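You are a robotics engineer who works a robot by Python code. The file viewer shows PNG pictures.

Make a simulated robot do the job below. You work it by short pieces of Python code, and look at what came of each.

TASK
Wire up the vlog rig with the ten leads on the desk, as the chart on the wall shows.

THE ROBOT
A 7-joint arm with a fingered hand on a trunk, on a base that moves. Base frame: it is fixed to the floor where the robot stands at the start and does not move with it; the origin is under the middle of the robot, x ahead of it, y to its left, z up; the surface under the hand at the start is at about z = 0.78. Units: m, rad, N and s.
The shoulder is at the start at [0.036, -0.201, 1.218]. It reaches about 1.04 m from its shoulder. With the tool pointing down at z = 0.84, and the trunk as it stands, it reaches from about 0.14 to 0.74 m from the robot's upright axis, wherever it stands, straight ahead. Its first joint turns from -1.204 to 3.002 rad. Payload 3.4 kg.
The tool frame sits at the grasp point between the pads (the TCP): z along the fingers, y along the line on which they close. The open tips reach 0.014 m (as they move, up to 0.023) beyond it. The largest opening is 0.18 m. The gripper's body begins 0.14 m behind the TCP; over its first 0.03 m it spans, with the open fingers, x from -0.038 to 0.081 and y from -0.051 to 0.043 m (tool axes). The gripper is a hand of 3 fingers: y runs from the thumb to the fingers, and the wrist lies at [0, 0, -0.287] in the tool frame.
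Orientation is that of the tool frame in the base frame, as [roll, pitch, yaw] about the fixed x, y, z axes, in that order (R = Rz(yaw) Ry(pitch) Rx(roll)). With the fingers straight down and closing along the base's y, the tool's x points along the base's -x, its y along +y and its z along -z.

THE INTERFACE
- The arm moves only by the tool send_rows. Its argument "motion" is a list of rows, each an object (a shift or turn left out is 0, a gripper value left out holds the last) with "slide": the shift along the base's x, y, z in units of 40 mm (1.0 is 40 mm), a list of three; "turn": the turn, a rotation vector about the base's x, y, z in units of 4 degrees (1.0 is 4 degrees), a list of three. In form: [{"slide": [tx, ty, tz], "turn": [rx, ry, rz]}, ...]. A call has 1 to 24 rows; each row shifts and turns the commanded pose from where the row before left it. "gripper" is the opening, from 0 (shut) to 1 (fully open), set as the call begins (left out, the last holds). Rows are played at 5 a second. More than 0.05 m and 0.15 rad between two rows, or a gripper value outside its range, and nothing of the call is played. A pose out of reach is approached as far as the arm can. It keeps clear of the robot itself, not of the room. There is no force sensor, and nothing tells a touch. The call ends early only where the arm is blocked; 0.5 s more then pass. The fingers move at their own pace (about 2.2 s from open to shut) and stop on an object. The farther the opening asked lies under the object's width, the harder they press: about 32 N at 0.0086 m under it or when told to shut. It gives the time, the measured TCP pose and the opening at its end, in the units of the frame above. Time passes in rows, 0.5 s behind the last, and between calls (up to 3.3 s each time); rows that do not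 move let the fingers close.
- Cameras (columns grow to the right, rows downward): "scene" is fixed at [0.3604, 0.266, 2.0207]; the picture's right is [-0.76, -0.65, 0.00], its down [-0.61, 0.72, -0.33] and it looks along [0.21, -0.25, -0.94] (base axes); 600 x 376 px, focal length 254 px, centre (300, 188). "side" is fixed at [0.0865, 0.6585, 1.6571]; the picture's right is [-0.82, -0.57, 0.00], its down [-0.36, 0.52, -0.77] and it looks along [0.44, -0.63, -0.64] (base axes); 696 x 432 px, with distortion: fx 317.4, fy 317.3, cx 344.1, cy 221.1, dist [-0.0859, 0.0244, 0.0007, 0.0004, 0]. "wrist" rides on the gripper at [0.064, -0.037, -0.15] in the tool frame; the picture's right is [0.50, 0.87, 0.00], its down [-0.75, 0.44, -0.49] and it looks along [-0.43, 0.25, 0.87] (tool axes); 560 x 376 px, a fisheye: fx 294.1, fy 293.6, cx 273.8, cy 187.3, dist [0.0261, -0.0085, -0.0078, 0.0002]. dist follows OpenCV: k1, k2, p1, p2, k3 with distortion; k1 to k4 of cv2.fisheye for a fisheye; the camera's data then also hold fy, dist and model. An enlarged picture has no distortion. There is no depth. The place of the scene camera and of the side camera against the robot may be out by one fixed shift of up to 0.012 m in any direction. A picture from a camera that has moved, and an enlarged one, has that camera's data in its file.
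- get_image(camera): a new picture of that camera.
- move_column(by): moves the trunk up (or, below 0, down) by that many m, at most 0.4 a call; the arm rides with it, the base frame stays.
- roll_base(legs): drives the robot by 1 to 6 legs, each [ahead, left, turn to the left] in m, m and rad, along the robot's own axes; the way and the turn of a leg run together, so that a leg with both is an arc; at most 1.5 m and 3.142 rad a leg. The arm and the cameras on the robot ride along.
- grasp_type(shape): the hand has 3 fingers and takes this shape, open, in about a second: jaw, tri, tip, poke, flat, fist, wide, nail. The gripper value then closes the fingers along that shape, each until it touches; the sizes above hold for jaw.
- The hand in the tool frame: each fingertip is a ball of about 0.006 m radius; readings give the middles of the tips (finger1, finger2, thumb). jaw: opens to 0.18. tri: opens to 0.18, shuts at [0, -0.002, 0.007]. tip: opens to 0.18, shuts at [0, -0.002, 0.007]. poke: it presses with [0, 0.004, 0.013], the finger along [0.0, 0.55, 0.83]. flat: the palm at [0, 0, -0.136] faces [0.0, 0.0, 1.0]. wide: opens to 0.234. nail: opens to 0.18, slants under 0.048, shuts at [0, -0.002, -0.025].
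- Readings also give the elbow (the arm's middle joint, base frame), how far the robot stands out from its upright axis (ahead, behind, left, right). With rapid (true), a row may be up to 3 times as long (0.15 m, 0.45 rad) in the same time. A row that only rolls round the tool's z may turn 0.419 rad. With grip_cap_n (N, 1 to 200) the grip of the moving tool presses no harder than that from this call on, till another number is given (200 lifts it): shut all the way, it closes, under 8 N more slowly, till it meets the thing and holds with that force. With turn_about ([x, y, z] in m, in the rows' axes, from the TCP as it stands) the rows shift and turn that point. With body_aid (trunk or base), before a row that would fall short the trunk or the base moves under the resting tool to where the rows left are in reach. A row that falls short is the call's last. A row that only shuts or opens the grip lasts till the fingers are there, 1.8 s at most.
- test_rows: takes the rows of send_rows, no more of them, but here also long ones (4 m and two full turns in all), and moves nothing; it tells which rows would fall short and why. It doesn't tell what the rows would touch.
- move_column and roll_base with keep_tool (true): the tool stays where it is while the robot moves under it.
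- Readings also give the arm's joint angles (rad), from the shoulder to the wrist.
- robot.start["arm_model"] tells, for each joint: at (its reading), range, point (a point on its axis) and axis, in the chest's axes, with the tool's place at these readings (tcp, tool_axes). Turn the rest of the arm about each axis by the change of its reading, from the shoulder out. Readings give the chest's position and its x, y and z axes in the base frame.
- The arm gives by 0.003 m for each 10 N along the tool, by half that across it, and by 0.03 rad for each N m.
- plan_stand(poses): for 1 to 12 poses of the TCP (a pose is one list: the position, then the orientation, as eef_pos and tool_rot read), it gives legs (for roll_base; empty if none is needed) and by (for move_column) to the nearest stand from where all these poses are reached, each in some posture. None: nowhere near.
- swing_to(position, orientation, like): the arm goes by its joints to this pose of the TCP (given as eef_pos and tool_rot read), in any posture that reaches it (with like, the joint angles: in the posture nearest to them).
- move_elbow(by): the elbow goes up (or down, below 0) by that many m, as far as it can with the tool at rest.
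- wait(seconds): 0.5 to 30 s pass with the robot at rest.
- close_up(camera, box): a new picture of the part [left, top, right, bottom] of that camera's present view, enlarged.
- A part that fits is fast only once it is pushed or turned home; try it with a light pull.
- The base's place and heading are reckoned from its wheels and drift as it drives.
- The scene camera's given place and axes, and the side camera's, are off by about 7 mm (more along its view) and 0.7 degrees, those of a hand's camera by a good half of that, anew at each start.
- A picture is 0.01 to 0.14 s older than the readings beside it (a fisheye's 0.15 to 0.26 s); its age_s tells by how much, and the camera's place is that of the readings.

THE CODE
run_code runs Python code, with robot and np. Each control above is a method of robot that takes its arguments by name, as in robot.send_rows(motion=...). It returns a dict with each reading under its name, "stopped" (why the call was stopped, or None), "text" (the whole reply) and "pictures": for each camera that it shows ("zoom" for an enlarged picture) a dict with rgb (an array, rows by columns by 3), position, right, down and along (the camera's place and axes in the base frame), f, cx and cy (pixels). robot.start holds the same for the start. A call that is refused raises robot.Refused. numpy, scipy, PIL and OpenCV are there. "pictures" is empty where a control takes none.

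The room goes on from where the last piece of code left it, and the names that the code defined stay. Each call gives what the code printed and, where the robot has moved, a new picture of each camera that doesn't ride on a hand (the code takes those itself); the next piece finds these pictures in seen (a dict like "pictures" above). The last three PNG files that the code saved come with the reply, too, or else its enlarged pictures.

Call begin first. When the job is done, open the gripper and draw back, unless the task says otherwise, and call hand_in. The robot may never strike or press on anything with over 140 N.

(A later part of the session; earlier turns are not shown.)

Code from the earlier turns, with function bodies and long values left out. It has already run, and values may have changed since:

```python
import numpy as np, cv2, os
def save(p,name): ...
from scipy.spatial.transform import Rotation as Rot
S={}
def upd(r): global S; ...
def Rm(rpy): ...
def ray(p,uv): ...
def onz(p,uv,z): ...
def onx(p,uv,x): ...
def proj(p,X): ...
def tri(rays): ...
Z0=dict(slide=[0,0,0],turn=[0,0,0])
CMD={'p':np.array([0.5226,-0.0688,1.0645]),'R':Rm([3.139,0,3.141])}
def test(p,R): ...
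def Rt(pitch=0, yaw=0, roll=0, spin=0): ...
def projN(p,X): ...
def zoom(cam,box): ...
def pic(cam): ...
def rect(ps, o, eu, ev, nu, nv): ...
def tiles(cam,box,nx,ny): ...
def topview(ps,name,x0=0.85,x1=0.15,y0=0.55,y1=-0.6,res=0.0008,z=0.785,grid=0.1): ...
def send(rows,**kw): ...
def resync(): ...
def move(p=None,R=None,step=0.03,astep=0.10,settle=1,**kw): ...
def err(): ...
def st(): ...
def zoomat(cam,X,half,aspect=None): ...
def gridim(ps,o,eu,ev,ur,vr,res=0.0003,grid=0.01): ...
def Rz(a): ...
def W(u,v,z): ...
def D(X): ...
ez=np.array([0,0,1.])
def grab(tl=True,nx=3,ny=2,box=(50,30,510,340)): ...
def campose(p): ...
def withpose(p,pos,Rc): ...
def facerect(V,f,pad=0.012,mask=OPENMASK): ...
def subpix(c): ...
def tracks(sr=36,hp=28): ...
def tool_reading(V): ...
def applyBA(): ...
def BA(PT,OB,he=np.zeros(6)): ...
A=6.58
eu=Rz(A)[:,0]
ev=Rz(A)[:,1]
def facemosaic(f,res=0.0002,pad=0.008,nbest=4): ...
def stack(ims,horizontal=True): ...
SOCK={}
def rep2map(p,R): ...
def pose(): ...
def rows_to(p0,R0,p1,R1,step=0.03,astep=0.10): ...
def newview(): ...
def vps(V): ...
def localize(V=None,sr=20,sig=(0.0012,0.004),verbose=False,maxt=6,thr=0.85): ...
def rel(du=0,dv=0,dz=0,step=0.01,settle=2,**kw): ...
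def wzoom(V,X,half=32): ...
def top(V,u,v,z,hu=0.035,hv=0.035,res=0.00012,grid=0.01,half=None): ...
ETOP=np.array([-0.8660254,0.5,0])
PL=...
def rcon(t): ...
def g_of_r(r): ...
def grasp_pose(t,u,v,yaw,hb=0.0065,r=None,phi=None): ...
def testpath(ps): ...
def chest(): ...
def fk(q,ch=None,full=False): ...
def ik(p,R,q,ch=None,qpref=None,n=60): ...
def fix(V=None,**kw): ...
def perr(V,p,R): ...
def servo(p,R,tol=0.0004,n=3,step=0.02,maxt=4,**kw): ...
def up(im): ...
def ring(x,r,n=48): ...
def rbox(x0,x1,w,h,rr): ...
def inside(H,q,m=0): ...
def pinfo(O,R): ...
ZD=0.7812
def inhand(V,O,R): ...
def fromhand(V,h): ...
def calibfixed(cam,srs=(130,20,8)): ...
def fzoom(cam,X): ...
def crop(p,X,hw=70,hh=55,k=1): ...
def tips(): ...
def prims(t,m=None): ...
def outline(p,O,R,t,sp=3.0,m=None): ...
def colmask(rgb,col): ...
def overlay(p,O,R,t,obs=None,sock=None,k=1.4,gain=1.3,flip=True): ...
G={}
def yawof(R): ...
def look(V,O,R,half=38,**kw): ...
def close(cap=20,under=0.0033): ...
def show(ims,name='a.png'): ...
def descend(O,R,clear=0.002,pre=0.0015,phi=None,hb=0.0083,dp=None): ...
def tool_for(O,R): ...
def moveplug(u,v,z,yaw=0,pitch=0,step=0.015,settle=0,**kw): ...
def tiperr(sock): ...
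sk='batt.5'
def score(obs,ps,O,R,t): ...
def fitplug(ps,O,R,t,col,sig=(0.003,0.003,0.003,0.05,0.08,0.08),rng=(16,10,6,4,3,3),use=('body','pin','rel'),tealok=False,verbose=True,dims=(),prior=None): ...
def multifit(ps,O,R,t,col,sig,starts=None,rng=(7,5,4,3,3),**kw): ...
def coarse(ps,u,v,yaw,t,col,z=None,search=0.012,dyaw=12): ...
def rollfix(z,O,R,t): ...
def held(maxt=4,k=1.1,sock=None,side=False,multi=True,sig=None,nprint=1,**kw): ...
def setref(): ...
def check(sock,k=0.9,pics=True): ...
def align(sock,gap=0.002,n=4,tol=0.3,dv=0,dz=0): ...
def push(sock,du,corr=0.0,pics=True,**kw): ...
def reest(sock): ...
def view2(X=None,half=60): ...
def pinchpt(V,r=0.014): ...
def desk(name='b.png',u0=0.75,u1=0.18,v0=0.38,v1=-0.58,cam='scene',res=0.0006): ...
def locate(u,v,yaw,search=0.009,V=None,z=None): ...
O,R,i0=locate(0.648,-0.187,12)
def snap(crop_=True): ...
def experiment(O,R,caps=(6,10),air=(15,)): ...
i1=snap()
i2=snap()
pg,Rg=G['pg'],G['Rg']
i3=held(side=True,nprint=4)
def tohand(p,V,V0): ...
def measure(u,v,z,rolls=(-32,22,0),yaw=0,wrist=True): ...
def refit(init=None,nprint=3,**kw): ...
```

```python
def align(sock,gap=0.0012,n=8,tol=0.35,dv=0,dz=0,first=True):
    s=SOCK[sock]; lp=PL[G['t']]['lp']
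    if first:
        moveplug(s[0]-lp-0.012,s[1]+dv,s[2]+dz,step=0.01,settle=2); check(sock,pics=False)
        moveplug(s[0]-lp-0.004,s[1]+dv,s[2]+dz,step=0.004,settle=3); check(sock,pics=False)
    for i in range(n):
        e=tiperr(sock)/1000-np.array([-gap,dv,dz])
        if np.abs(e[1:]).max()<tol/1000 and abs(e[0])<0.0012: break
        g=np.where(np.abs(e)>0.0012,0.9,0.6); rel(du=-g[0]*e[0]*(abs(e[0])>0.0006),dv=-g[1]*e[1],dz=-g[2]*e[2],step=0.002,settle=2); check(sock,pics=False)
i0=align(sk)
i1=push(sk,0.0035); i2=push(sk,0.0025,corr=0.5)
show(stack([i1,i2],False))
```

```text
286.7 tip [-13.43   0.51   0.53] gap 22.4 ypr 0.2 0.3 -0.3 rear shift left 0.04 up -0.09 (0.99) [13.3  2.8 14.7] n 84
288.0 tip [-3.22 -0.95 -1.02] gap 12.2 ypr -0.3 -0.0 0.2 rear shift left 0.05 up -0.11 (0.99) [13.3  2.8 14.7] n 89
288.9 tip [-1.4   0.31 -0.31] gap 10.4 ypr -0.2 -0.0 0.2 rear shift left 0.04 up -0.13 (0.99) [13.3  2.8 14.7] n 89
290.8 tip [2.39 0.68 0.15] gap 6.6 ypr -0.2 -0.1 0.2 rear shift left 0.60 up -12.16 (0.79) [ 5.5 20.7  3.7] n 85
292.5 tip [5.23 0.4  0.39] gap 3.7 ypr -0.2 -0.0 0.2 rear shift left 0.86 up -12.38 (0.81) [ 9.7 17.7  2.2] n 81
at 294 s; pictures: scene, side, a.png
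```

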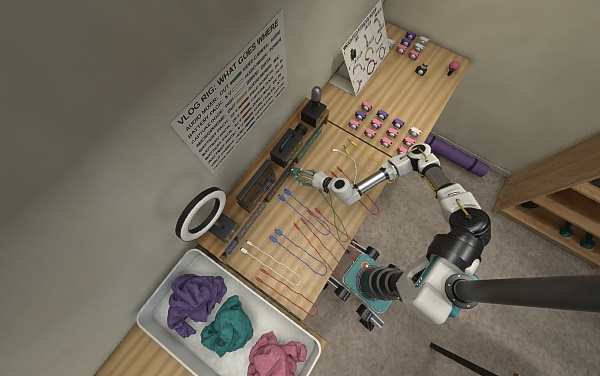

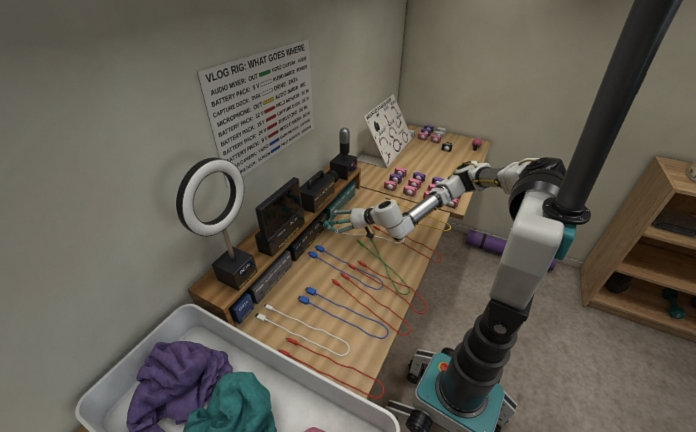

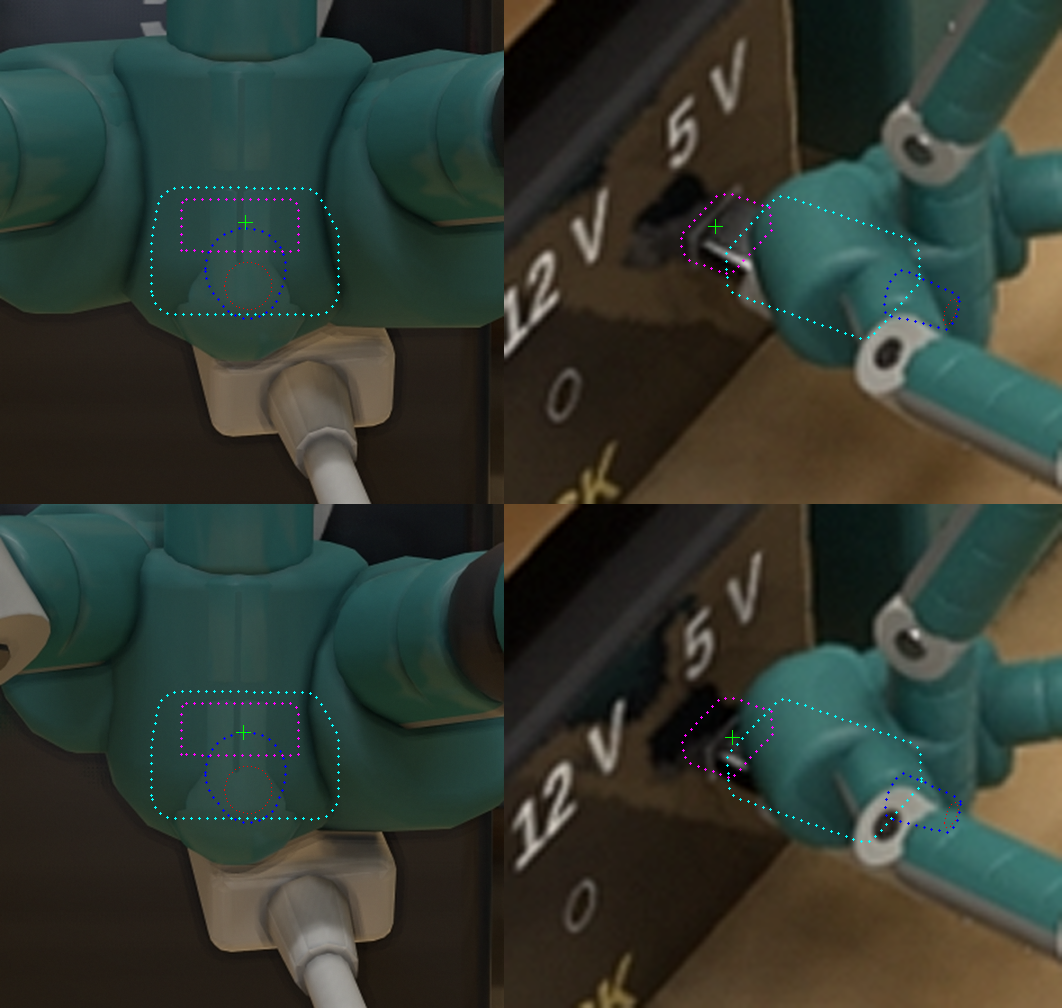

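```python
send([Z0],gripper=g_of_r(0.024),grip_cap_n=3); send([Z0]*3)
V=fix(maxt=4); X=W(*SOCK[sk])-eu*0.02
i1=view2(X,45)
upd(robot.wait(seconds=2)); i2=view2(X,45)
show(stack([i1,i2],False))
```

```text
at 300 s; pictures: scene, side, a.png
```

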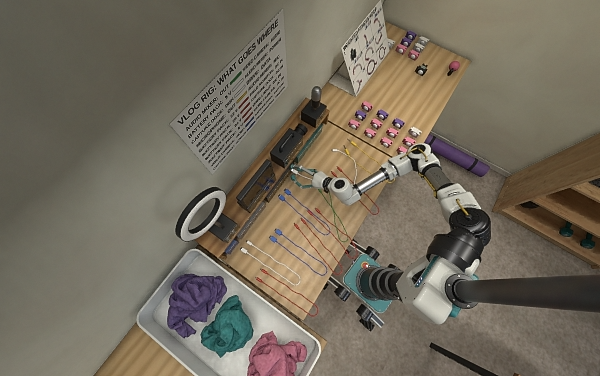

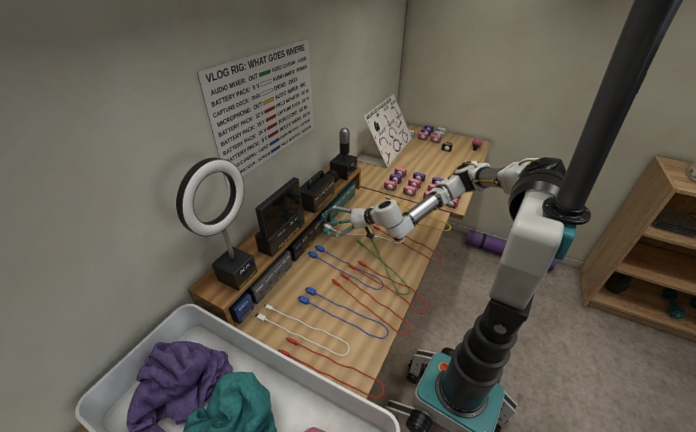

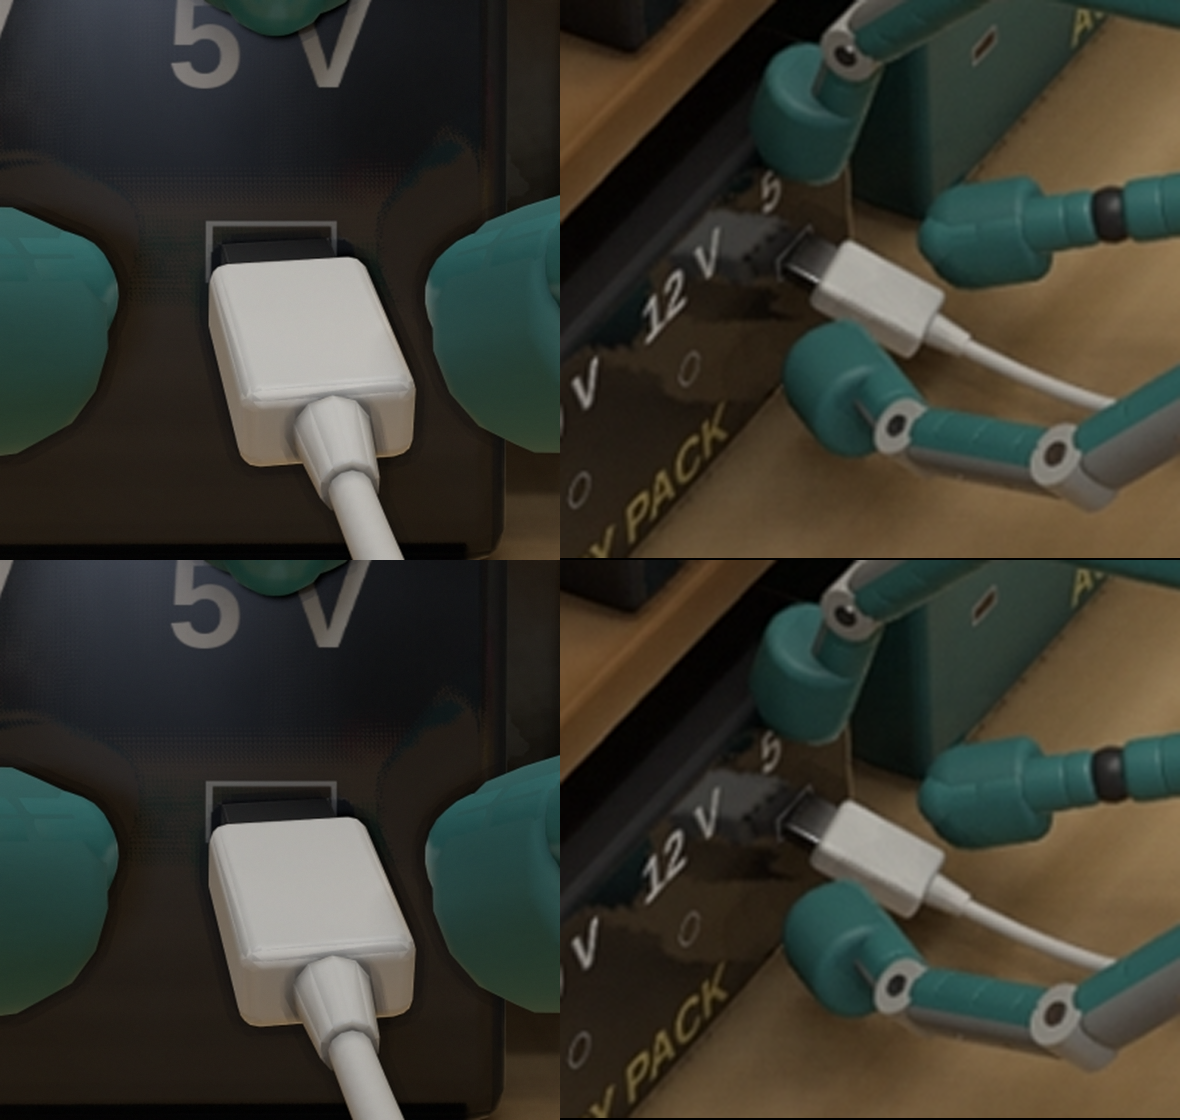

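```python
def freefit(sock,O,R,k=1.0,side=True,starts=None):
    V=fix(maxt=4); t=G['t']; G['V']=V
    z=wzoom(V,O-R[:,0]*0.014,40); zs=crop(fzoom('side',O),O-R[:,0]*0.008,56,50); ps=[z,zs] if side else [z]; res=[]
    T=O+R[:,0]*PL[t]['lp']
    for dp_,dy in starts or [(0,0),(5,0),(-5,0),(0,5),(0,-5),(10,0),(10,5),(5,5),(10,-5)]:
        R_=R@Rot.from_euler('yz',[-dp_,dy],degrees=True).as_matrix()
        try:
            O1,R1,obs=fitplug(ps,T-R_[:,0]*PL[t]['lp'],R_,t,G['col'],sig=(0.003,0.002,0.002,0.08,0.15,0.15),rng=(20,14,8,5,3,3),verbose=False,tealok=G['col']!='green' and sock.startswith('mixer')); res.append((score(obs,ps,O1,R1,t),O1,R1))
        except Exception as e: pass
    res.sort(key=lambda a:-a[0]); sc,O,R=res[0]; G['O'],G['R']=O,R
    print('sc %d'%sc,pinfo(O,R),'tip',tiperr(sock).round(2),'gap %.1f'%((SOCK[sock][0]-D(O)[0])*1000))
    return stack([overlay(z,O,R,t,k=k,sock=sock,gain=1.0 if G['col']=='white' else 1.4),overlay(zs,O,R,t,k=5.6*k,sock=sock,flip=False)])
R=Rz(A+8)@Rot.from_euler('y',-13,degrees=True).as_matrix(); O=W(*SOCK[sk])-R[:,0]*0.0075
show(freefit(sk,O,R,k=1.4))
```

```text
sc 432 O [ 696.2 -192.4  813.6] yaw 8.6 pitch(up) 21.2 roll -2.0 tip [0.34 0.05 0.43] gap 7.9
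at 300 s; pictures: a.png
```

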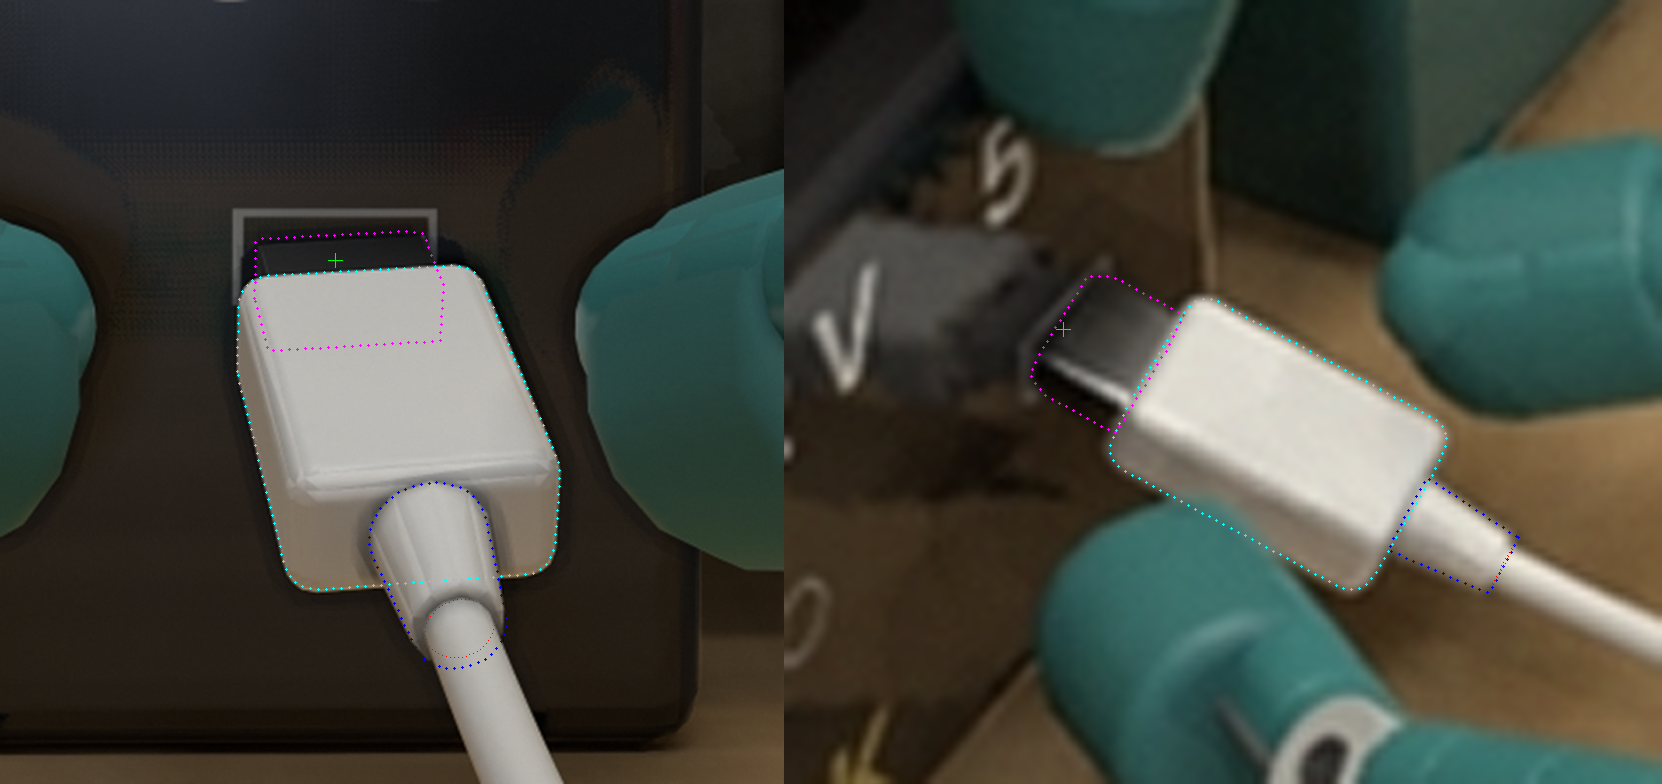

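```python
def chuck_pose(O,R,dp,below,phi,r):
    Rw=Rt(phi,A+yawof(R),0,30); Pp=O-R[:,0]*dp-R[:,2]*below
    return Pp-Rw@(-r/2*ETOP+np.array([0,0,0.007])),Rw
O,R=G['O'],G['R']
pc_,Rc_=chuck_pose(O,R,0.022,0.005,63,0.0172)
print(D(pc_),D(CMD['p']))
move(CMD['p']-eu*0.004,CMD['R'],step=0.003)
V=servo(pc_,Rc_,n=3,step=0.003,tol=0.0007)
i1=freefit(sk,O,R,starts=[(0,0)],k=0.9)
send([Z0],gripper=g_of_r(0.020),grip_cap_n=3); a=snap()
send([Z0],gripper=0.0,grip_cap_n=3); b=snap(); send([Z0]*4); c=snap()
show(stack([stack([i1,view2(O,45)]),stack([a,b,c])],False))
```

```text
[ 0.6755 -0.1957  0.8119] [ 0.6777 -0.1901  0.8301]
 servo [-1.14 -0.58 -0.37] [-0.01  0.09  0.08] 59
 servo [0.2  1.06 0.17] [-0.02  0.06  0.15] 59
 servo [-0.23  0.44  0.18] [0.01 0.05 0.15] 60
sc 454 O [ 696.4 -192.6  813.4] yaw 8.4 pitch(up) 21.0 roll -2.3 tip [ 0.5  -0.14  0.15] gap 7.8
305.7 sides [17.5 19.2] top 17.3 z [7.  7.3 7.2] 0.0255
307.0 sides [17.  15.2] top 11.0 z [6.8 7.3 6.7] 0.0168
308.1 sides [16.  13.9] top 9.5 z [7.  6.3 6.8] 0.0164
at 308 s; pictures: scene, side, a.png
```

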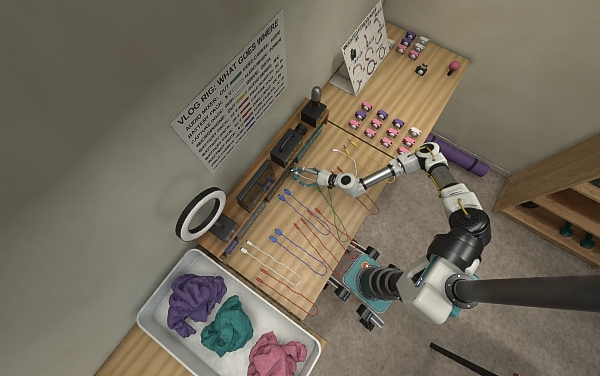

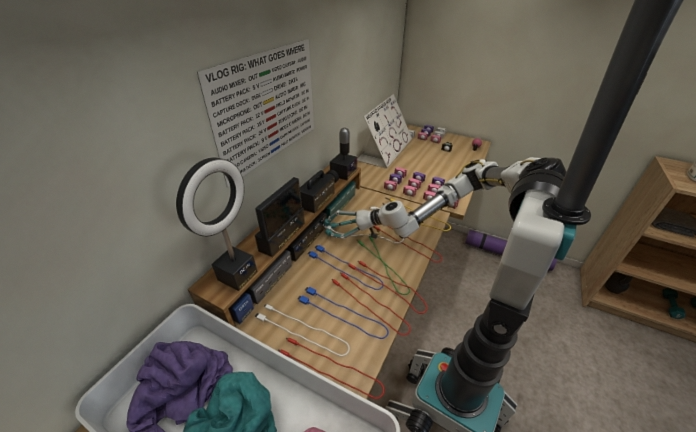

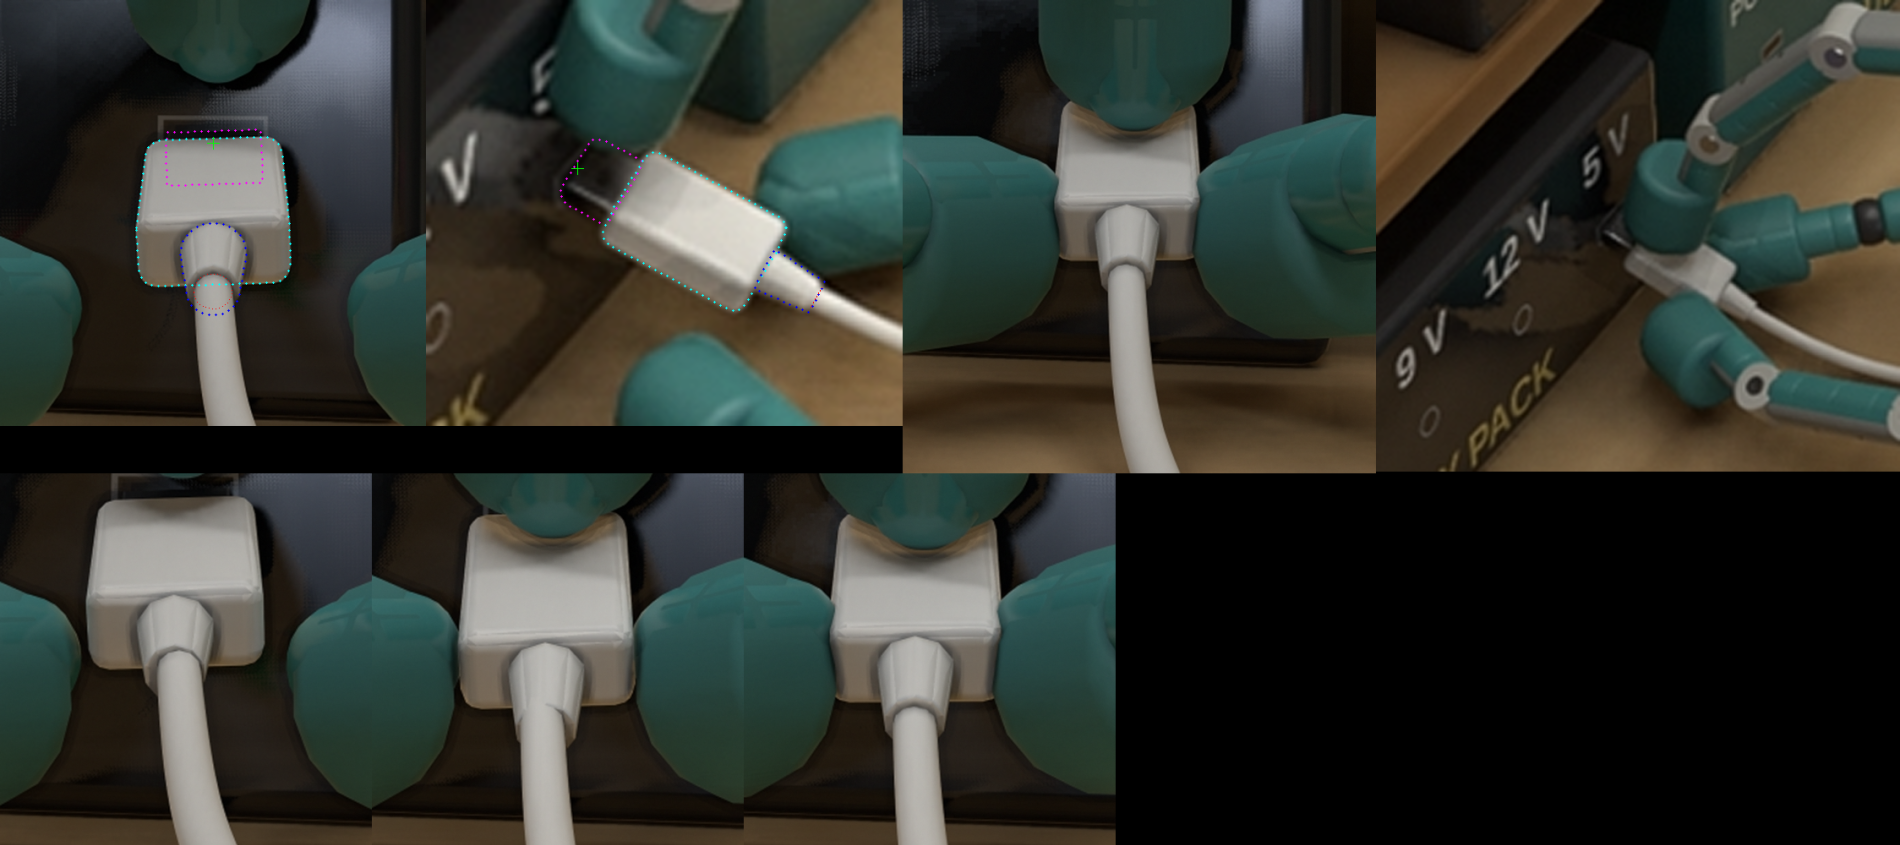

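```python
V=fix(maxt=4); z=wzoom(V,O-R[:,0]*0.014,40); zs=crop(fzoom('side',O),O-R[:,0]*0.008,56,50)
res=multifit([z,zs],O-ez*0.002,R@Rot.from_euler('y',-2,degrees=True).as_matrix(),'usba','white',(0.003,0.003,0.003,0.05,0.1,0.1),rng=(16,10,6,4,3)); _,O,R=res[0]; print(pinfo(O,R)); G['H']=inhand(V,O,R)
rel(du=-0.03,dz=0.012,step=0.004)
ims=[snap()]
for c in (6,10,15): send([Z0]*6,grip_cap_n=c); ims.append(snap())
i3=held(side=True,nprint=3,rng=(16,10,6,4,3))
show(stack([stack(ims),i3],False))
```

```text
O [ 696.8 -192.5  813.1] yaw 8.0 pitch(up) 28.8 roll -5.4
310.3 sides [16.2 13.9] top 8.5 z [6.9 5.6 6.8] 0.015
311.6 sides [16.2 13.9] top 8.5 z [6.9 5.6 6.8] 0.015
312.9 sides [16.2 13.3] top 3.9 z [6.9 5.  7.3] 0.014
314.8 sides [14.7 13.5] top 1.1 z [6.6 4.1 6.1] 0.0141
314.8 sc 195 O [ 668.9 -193.2  815.7] yaw 8.2 pitch(up) 5.0 roll -3.6 [14.7  1.1 13.5] n 88
314.8 sc 187 O [ 668.9 -193.2  815.7] yaw 8.3 pitch(up) 5.0 roll -3.1 [14.7  1.1 13.5] n 88
314.8 sc 185 O [ 668.9 -193.1  815.7] yaw 8.3 pitch(up) 5.1 roll -3.2 [14.7  1.1 13.5] n 88
at 315 s; pictures: scene, side, a.png
```

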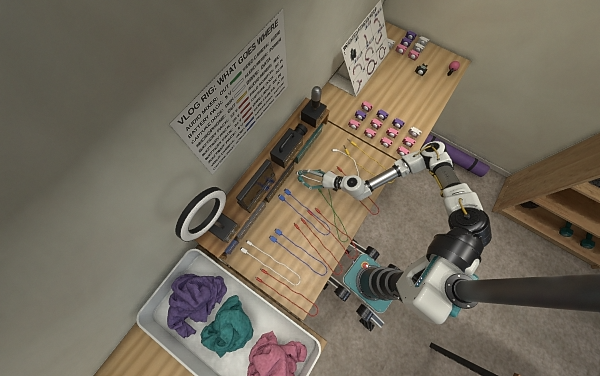

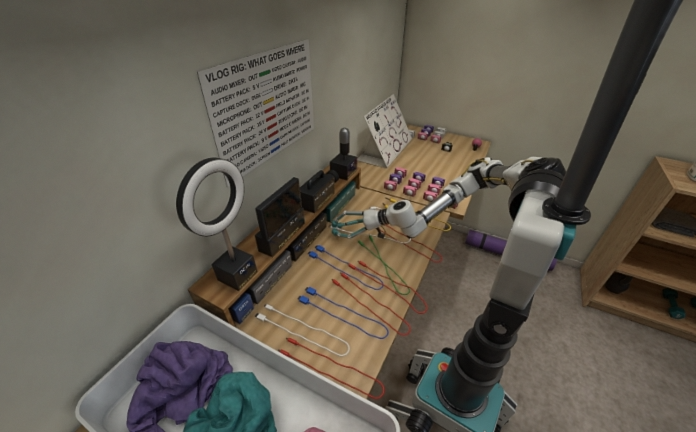

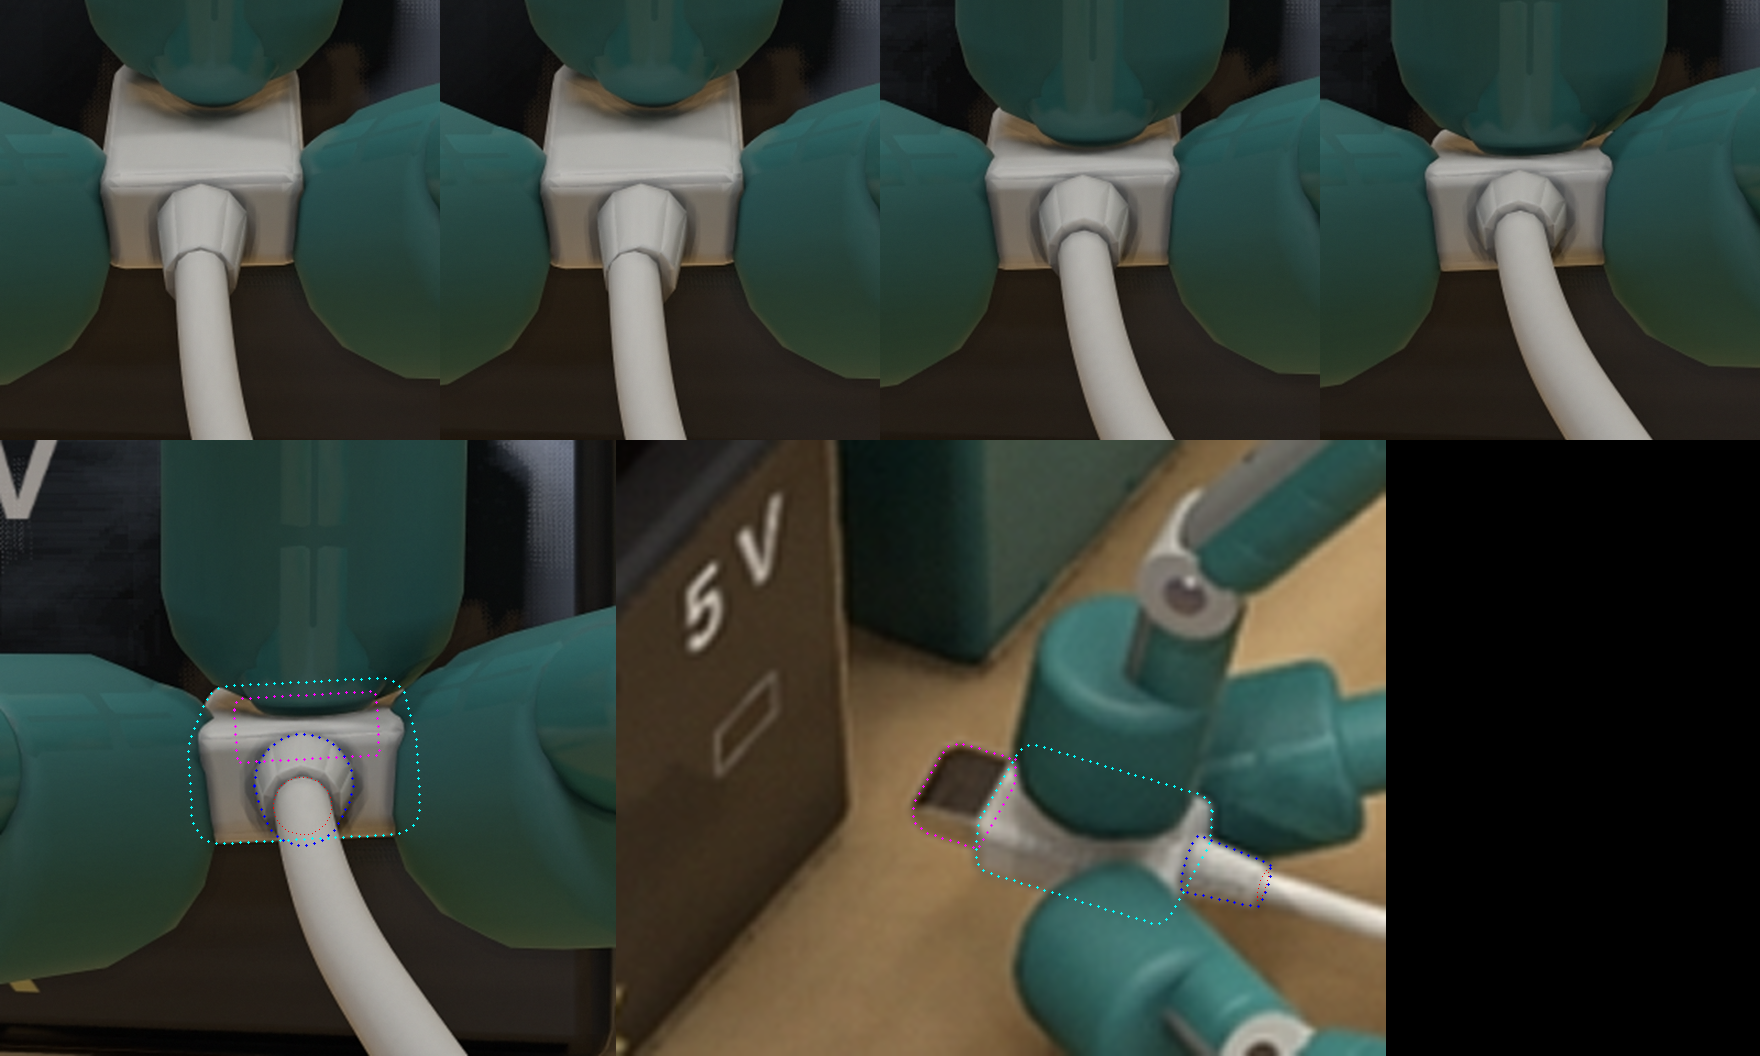

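```python
rel(du=-0.01,dz=0.02,step=0.01)
show(measure(0.63,-0.19,0.85,rolls=(-30,20,0)))
```

```text
n [113, 110, 110]
 fit 0rel:45/51 1body:12/14 1pin:17/23 2body:1/1 2pin:29/29 3body:7/9 3pin:29/29 sd [0.15 0.18 0.14 0.11 0.29 0.41]
sc 335 O [ 630.  -190.9  848.9] yaw -2.3 pitch(up) -4.2 roll 2.9
sc 328 O [ 629.9 -190.8  849. ] yaw -2.2 pitch(up) -3.9 roll 3.2
sc 327 O [ 629.9 -190.9  848.9] yaw -2.4 pitch(up) -4.1 roll 3.0
[14.1  2.7 13.3]
at 326 s; pictures: scene, side, a.png
```

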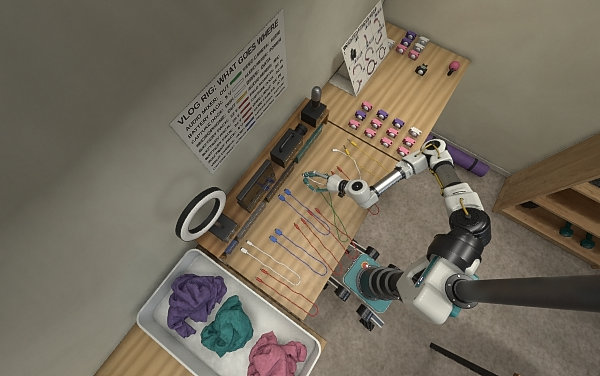

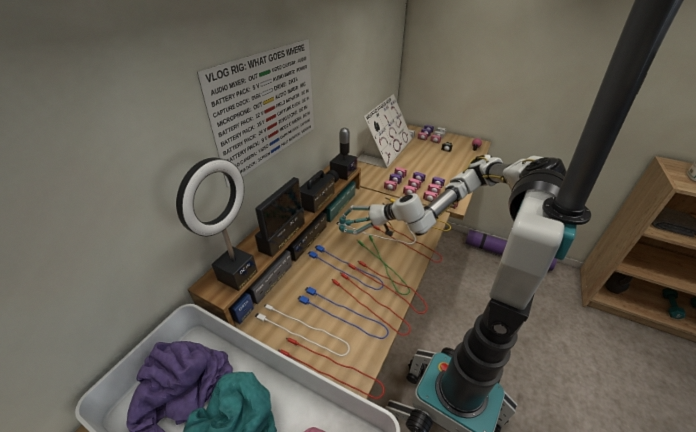

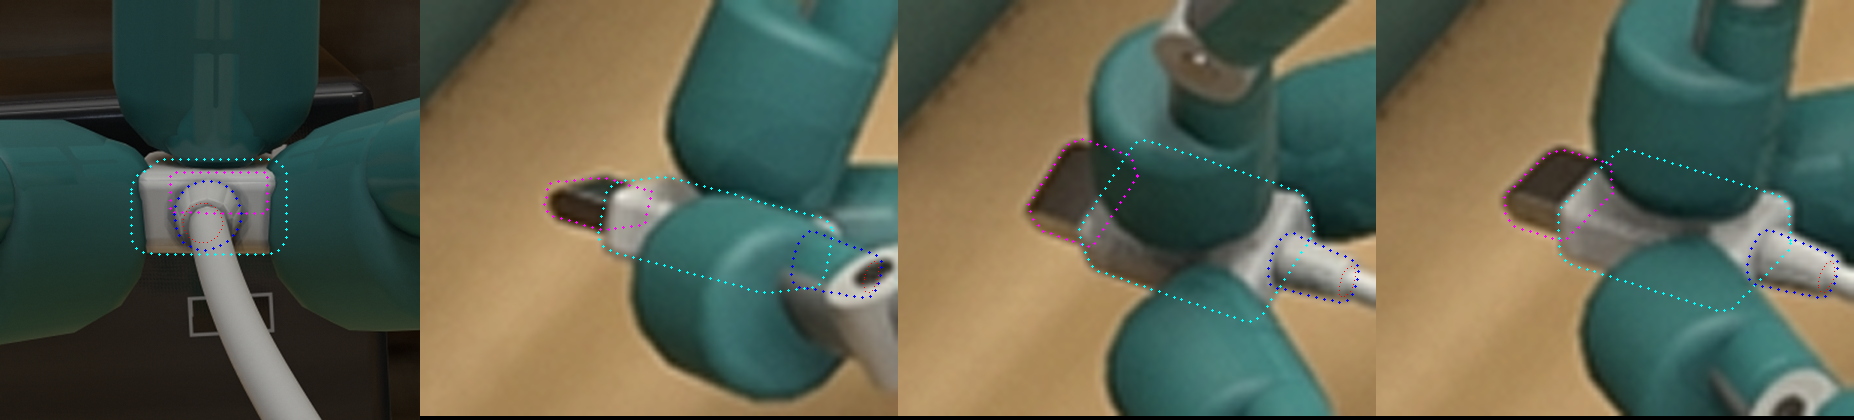

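```python
def creep(sock,until,du=0.0012,maxn=12,stop=0.5,corr=0.6):
    sh0=np.array(G['sh'][:2])
    for i in range(maxn):
        push(sock,du,corr=corr,pics=False)
        if np.linalg.norm(np.array(G['sh'][:2])-sh0)>stop or G['sh'][2]<0.9: print('  shifted'); break
        if tiperr(sock)[0]>until*1000: break
    return check(sock)
align(sk); i1=creep(sk,0.005)
show(i1)
```

```text
327.9 tip [-12.54   1.21  -0.23] gap 21.5 ypr 0.0 -0.1 0.3 rear shift left -0.02 up 0.02 (0.91) [14.1  2.7 13.3] n 86
329.2 tip [-4.61 -0.65 -0.72] gap 13.6 ypr -0.0 0.1 -0.0 rear shift left 0.34 up -0.07 (0.89) [14.1  2.6 12.1] n 83
330.2 tip [-0.95 -0.48 -0.02] gap 9.9 ypr -0.0 0.0 -0.0 rear shift left 0.37 up -0.08 (0.95) [14.1  2.6 12.1] n 84
330.9 tip [-0.81 -0.33  0.15] gap 9.8 ypr -0.0 0.0 -0.0 rear shift left 0.30 up -0.14 (0.92) [14.1  2.6 12.1] n 85
331.8 tip [ 0.07 -0.07 -0.51] gap 8.9 ypr -0.0 0.0 -0.0 rear shift left 0.30 up 0.08 (0.94) [14.1  2.6 12.1] n 85
333.3 tip [1.16 0.22 0.79] gap 7.8 ypr -0.0 0.2 -0.4 rear shift left 0.17 up -0.04 (0.62) [14.1  1.3 13.1] n 84
  shifted
333.3 tip [1.16 0.22 0.79] gap 7.8 ypr -0.0 0.2 -0.4 rear shift left 0.17 up -0.04 (0.62) [14.1  1.3 13.1] n 84
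at 333 s; pictures: scene, side, a.png
```

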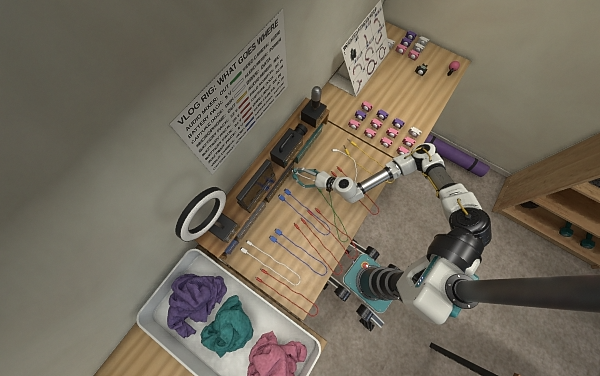

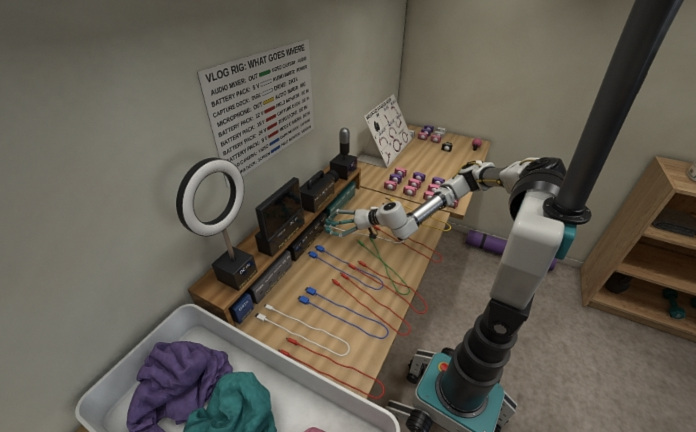

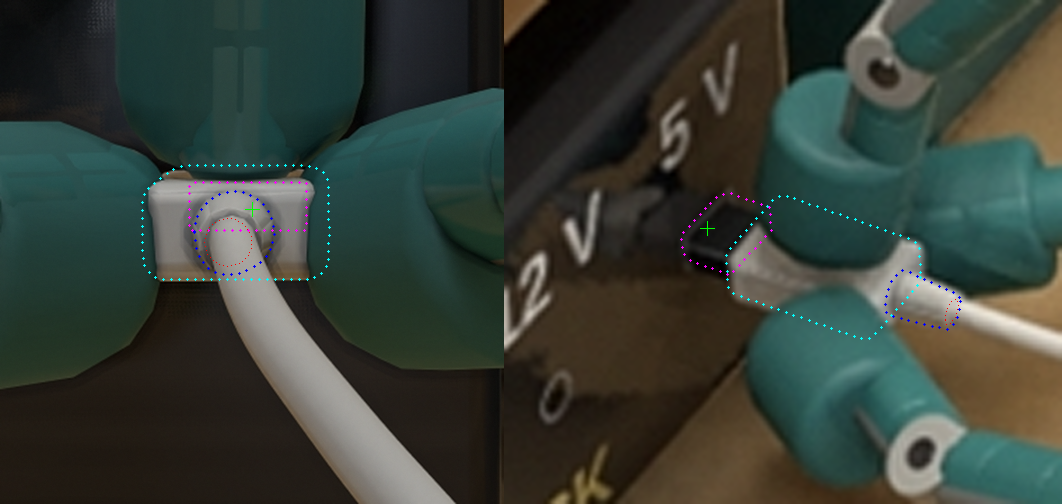

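```python
setref(); ims=[]
for i in range(3):
    ims.append(push(sk,0.0018,corr=0.5))
    if abs(G['sh'][1])>1.0 or abs(G['sh'][0])>1.2: break
show(stack(ims,False))
```

```text
334.8 tip [ 2.96 -0.47  0.46] gap 6.0 ypr 0.0 0.2 -0.4 rear shift left -0.31 up -1.18 (0.70) [14.5  1.5 12.8] n 82
at 335 s; pictures: scene, side, a.png
```

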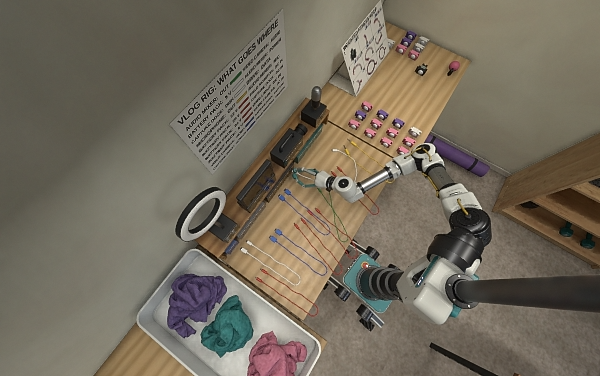

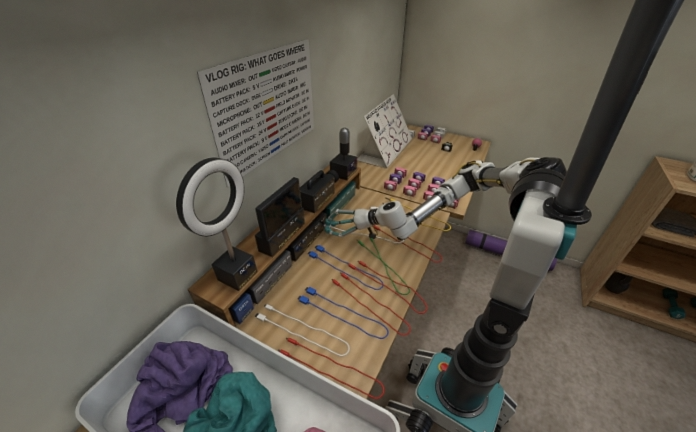

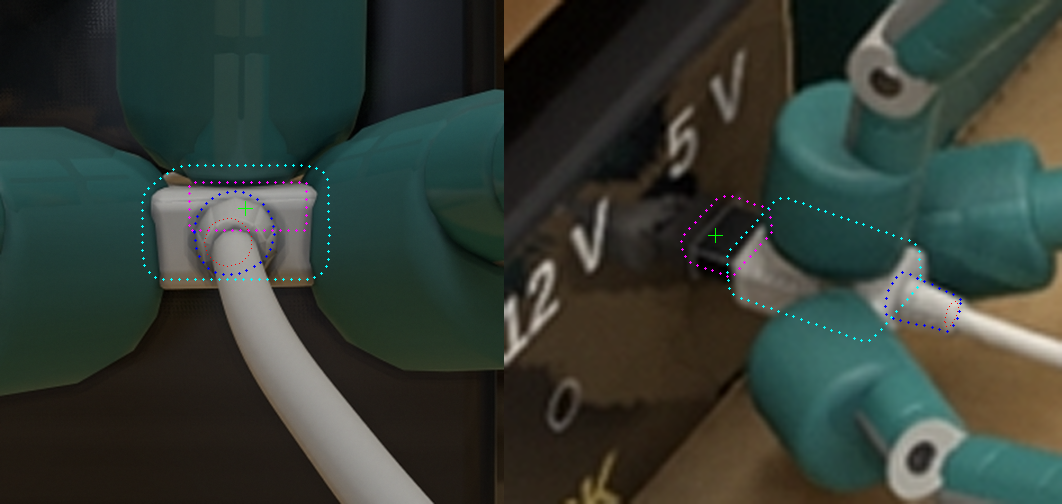

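```python
def rear(sock,k=0.9):
    t=G['t']; V=G['V']; O,R=fromhand(V,G['H']); L=PL[t]['L']; res=[]
    off=G.get('roff',np.zeros(3)); O=O+off
    for a,b in [(0,0),(0.0008,0),(-0.0008,0),(0,0.0008),(0,-0.0008),(0,-0.0018)]:
        try:
            O1,R1,obs=fitplug([G['z']],O+ev*a+ez*b,R,t,G['col'],sig=(0.00005,0.002,0.002,0.0002,0.0002,0.0002),rng=(7,5,3,3),use=('body','rel'),verbose=False); res.append((score(obs,[G['z']],O1,R1,t),O1))
        except Exception: pass
    res.sort(key=lambda a:-a[0]); sc,O1=res[0]; G['roff']=O1-(O-off); e=(D(O1-R[:,0]*L)-SOCK[sock])*1000; G['re']=e
    print('   rear off axis v %.2f z %.2f  (moved in hand %s) sc %d'%(e[1],e[2],(D(G['roff'])*1000).round(2)[1:],sc))
    return overlay(G['z'],O1,R,t,k=k,sock=sock,gain=1.0 if G['col']=='white' else 1.4)
def push2(sock,du,g=0.7,dv=0,dz=0,**kw):
    e=G['re']/1000; rel(du=du,dv=-g*e[1]+dv,dz=-g*e[2]+dz,step=0.001,settle=2,**kw); im=check(sock); r=rear(sock); return stack([r,im[:,r.shape[1]:]])
G['roff']=np.zeros(3); rear(sk)
ims=[push2(sk,0.0005),push2(sk,0.0015),push2(sk,0.0015)]
show(stack(ims,False))
```

```text
rear off axis v -0.71 z -0.33  (moved in hand [-0.22 -0.67]) sc 18
336.1 tip [ 3.15 -0.14  0.88] gap 5.8 ypr -0.0 0.1 -0.4 rear shift left -0.40 up -0.75 (0.79) [14.5  1.5 13. ] n 82
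   rear off axis v -0.43 z 0.15  (moved in hand [-0.32 -0.64]) sc 20
337.6 tip [3.56 0.53 0.53] gap 5.4 ypr -0.1 0.1 -0.4 rear shift left -0.14 up -1.35 (0.67) [14.5  0.5 13. ] n 83
   rear off axis v 0.27 z -0.36  (moved in hand [-0.33 -0.81]) sc 21
339.1 tip [4.92 0.45 0.78] gap 4.0 ypr -0.1 0.1 -0.4 rear shift left -0.28 up -1.22 (0.69) [14.5  0.5 13. ] n 81
   rear off axis v 0.10 z -0.02  (moved in hand [-0.41 -0.75]) sc 20
at 339 s; pictures: scene, side, a.png
```

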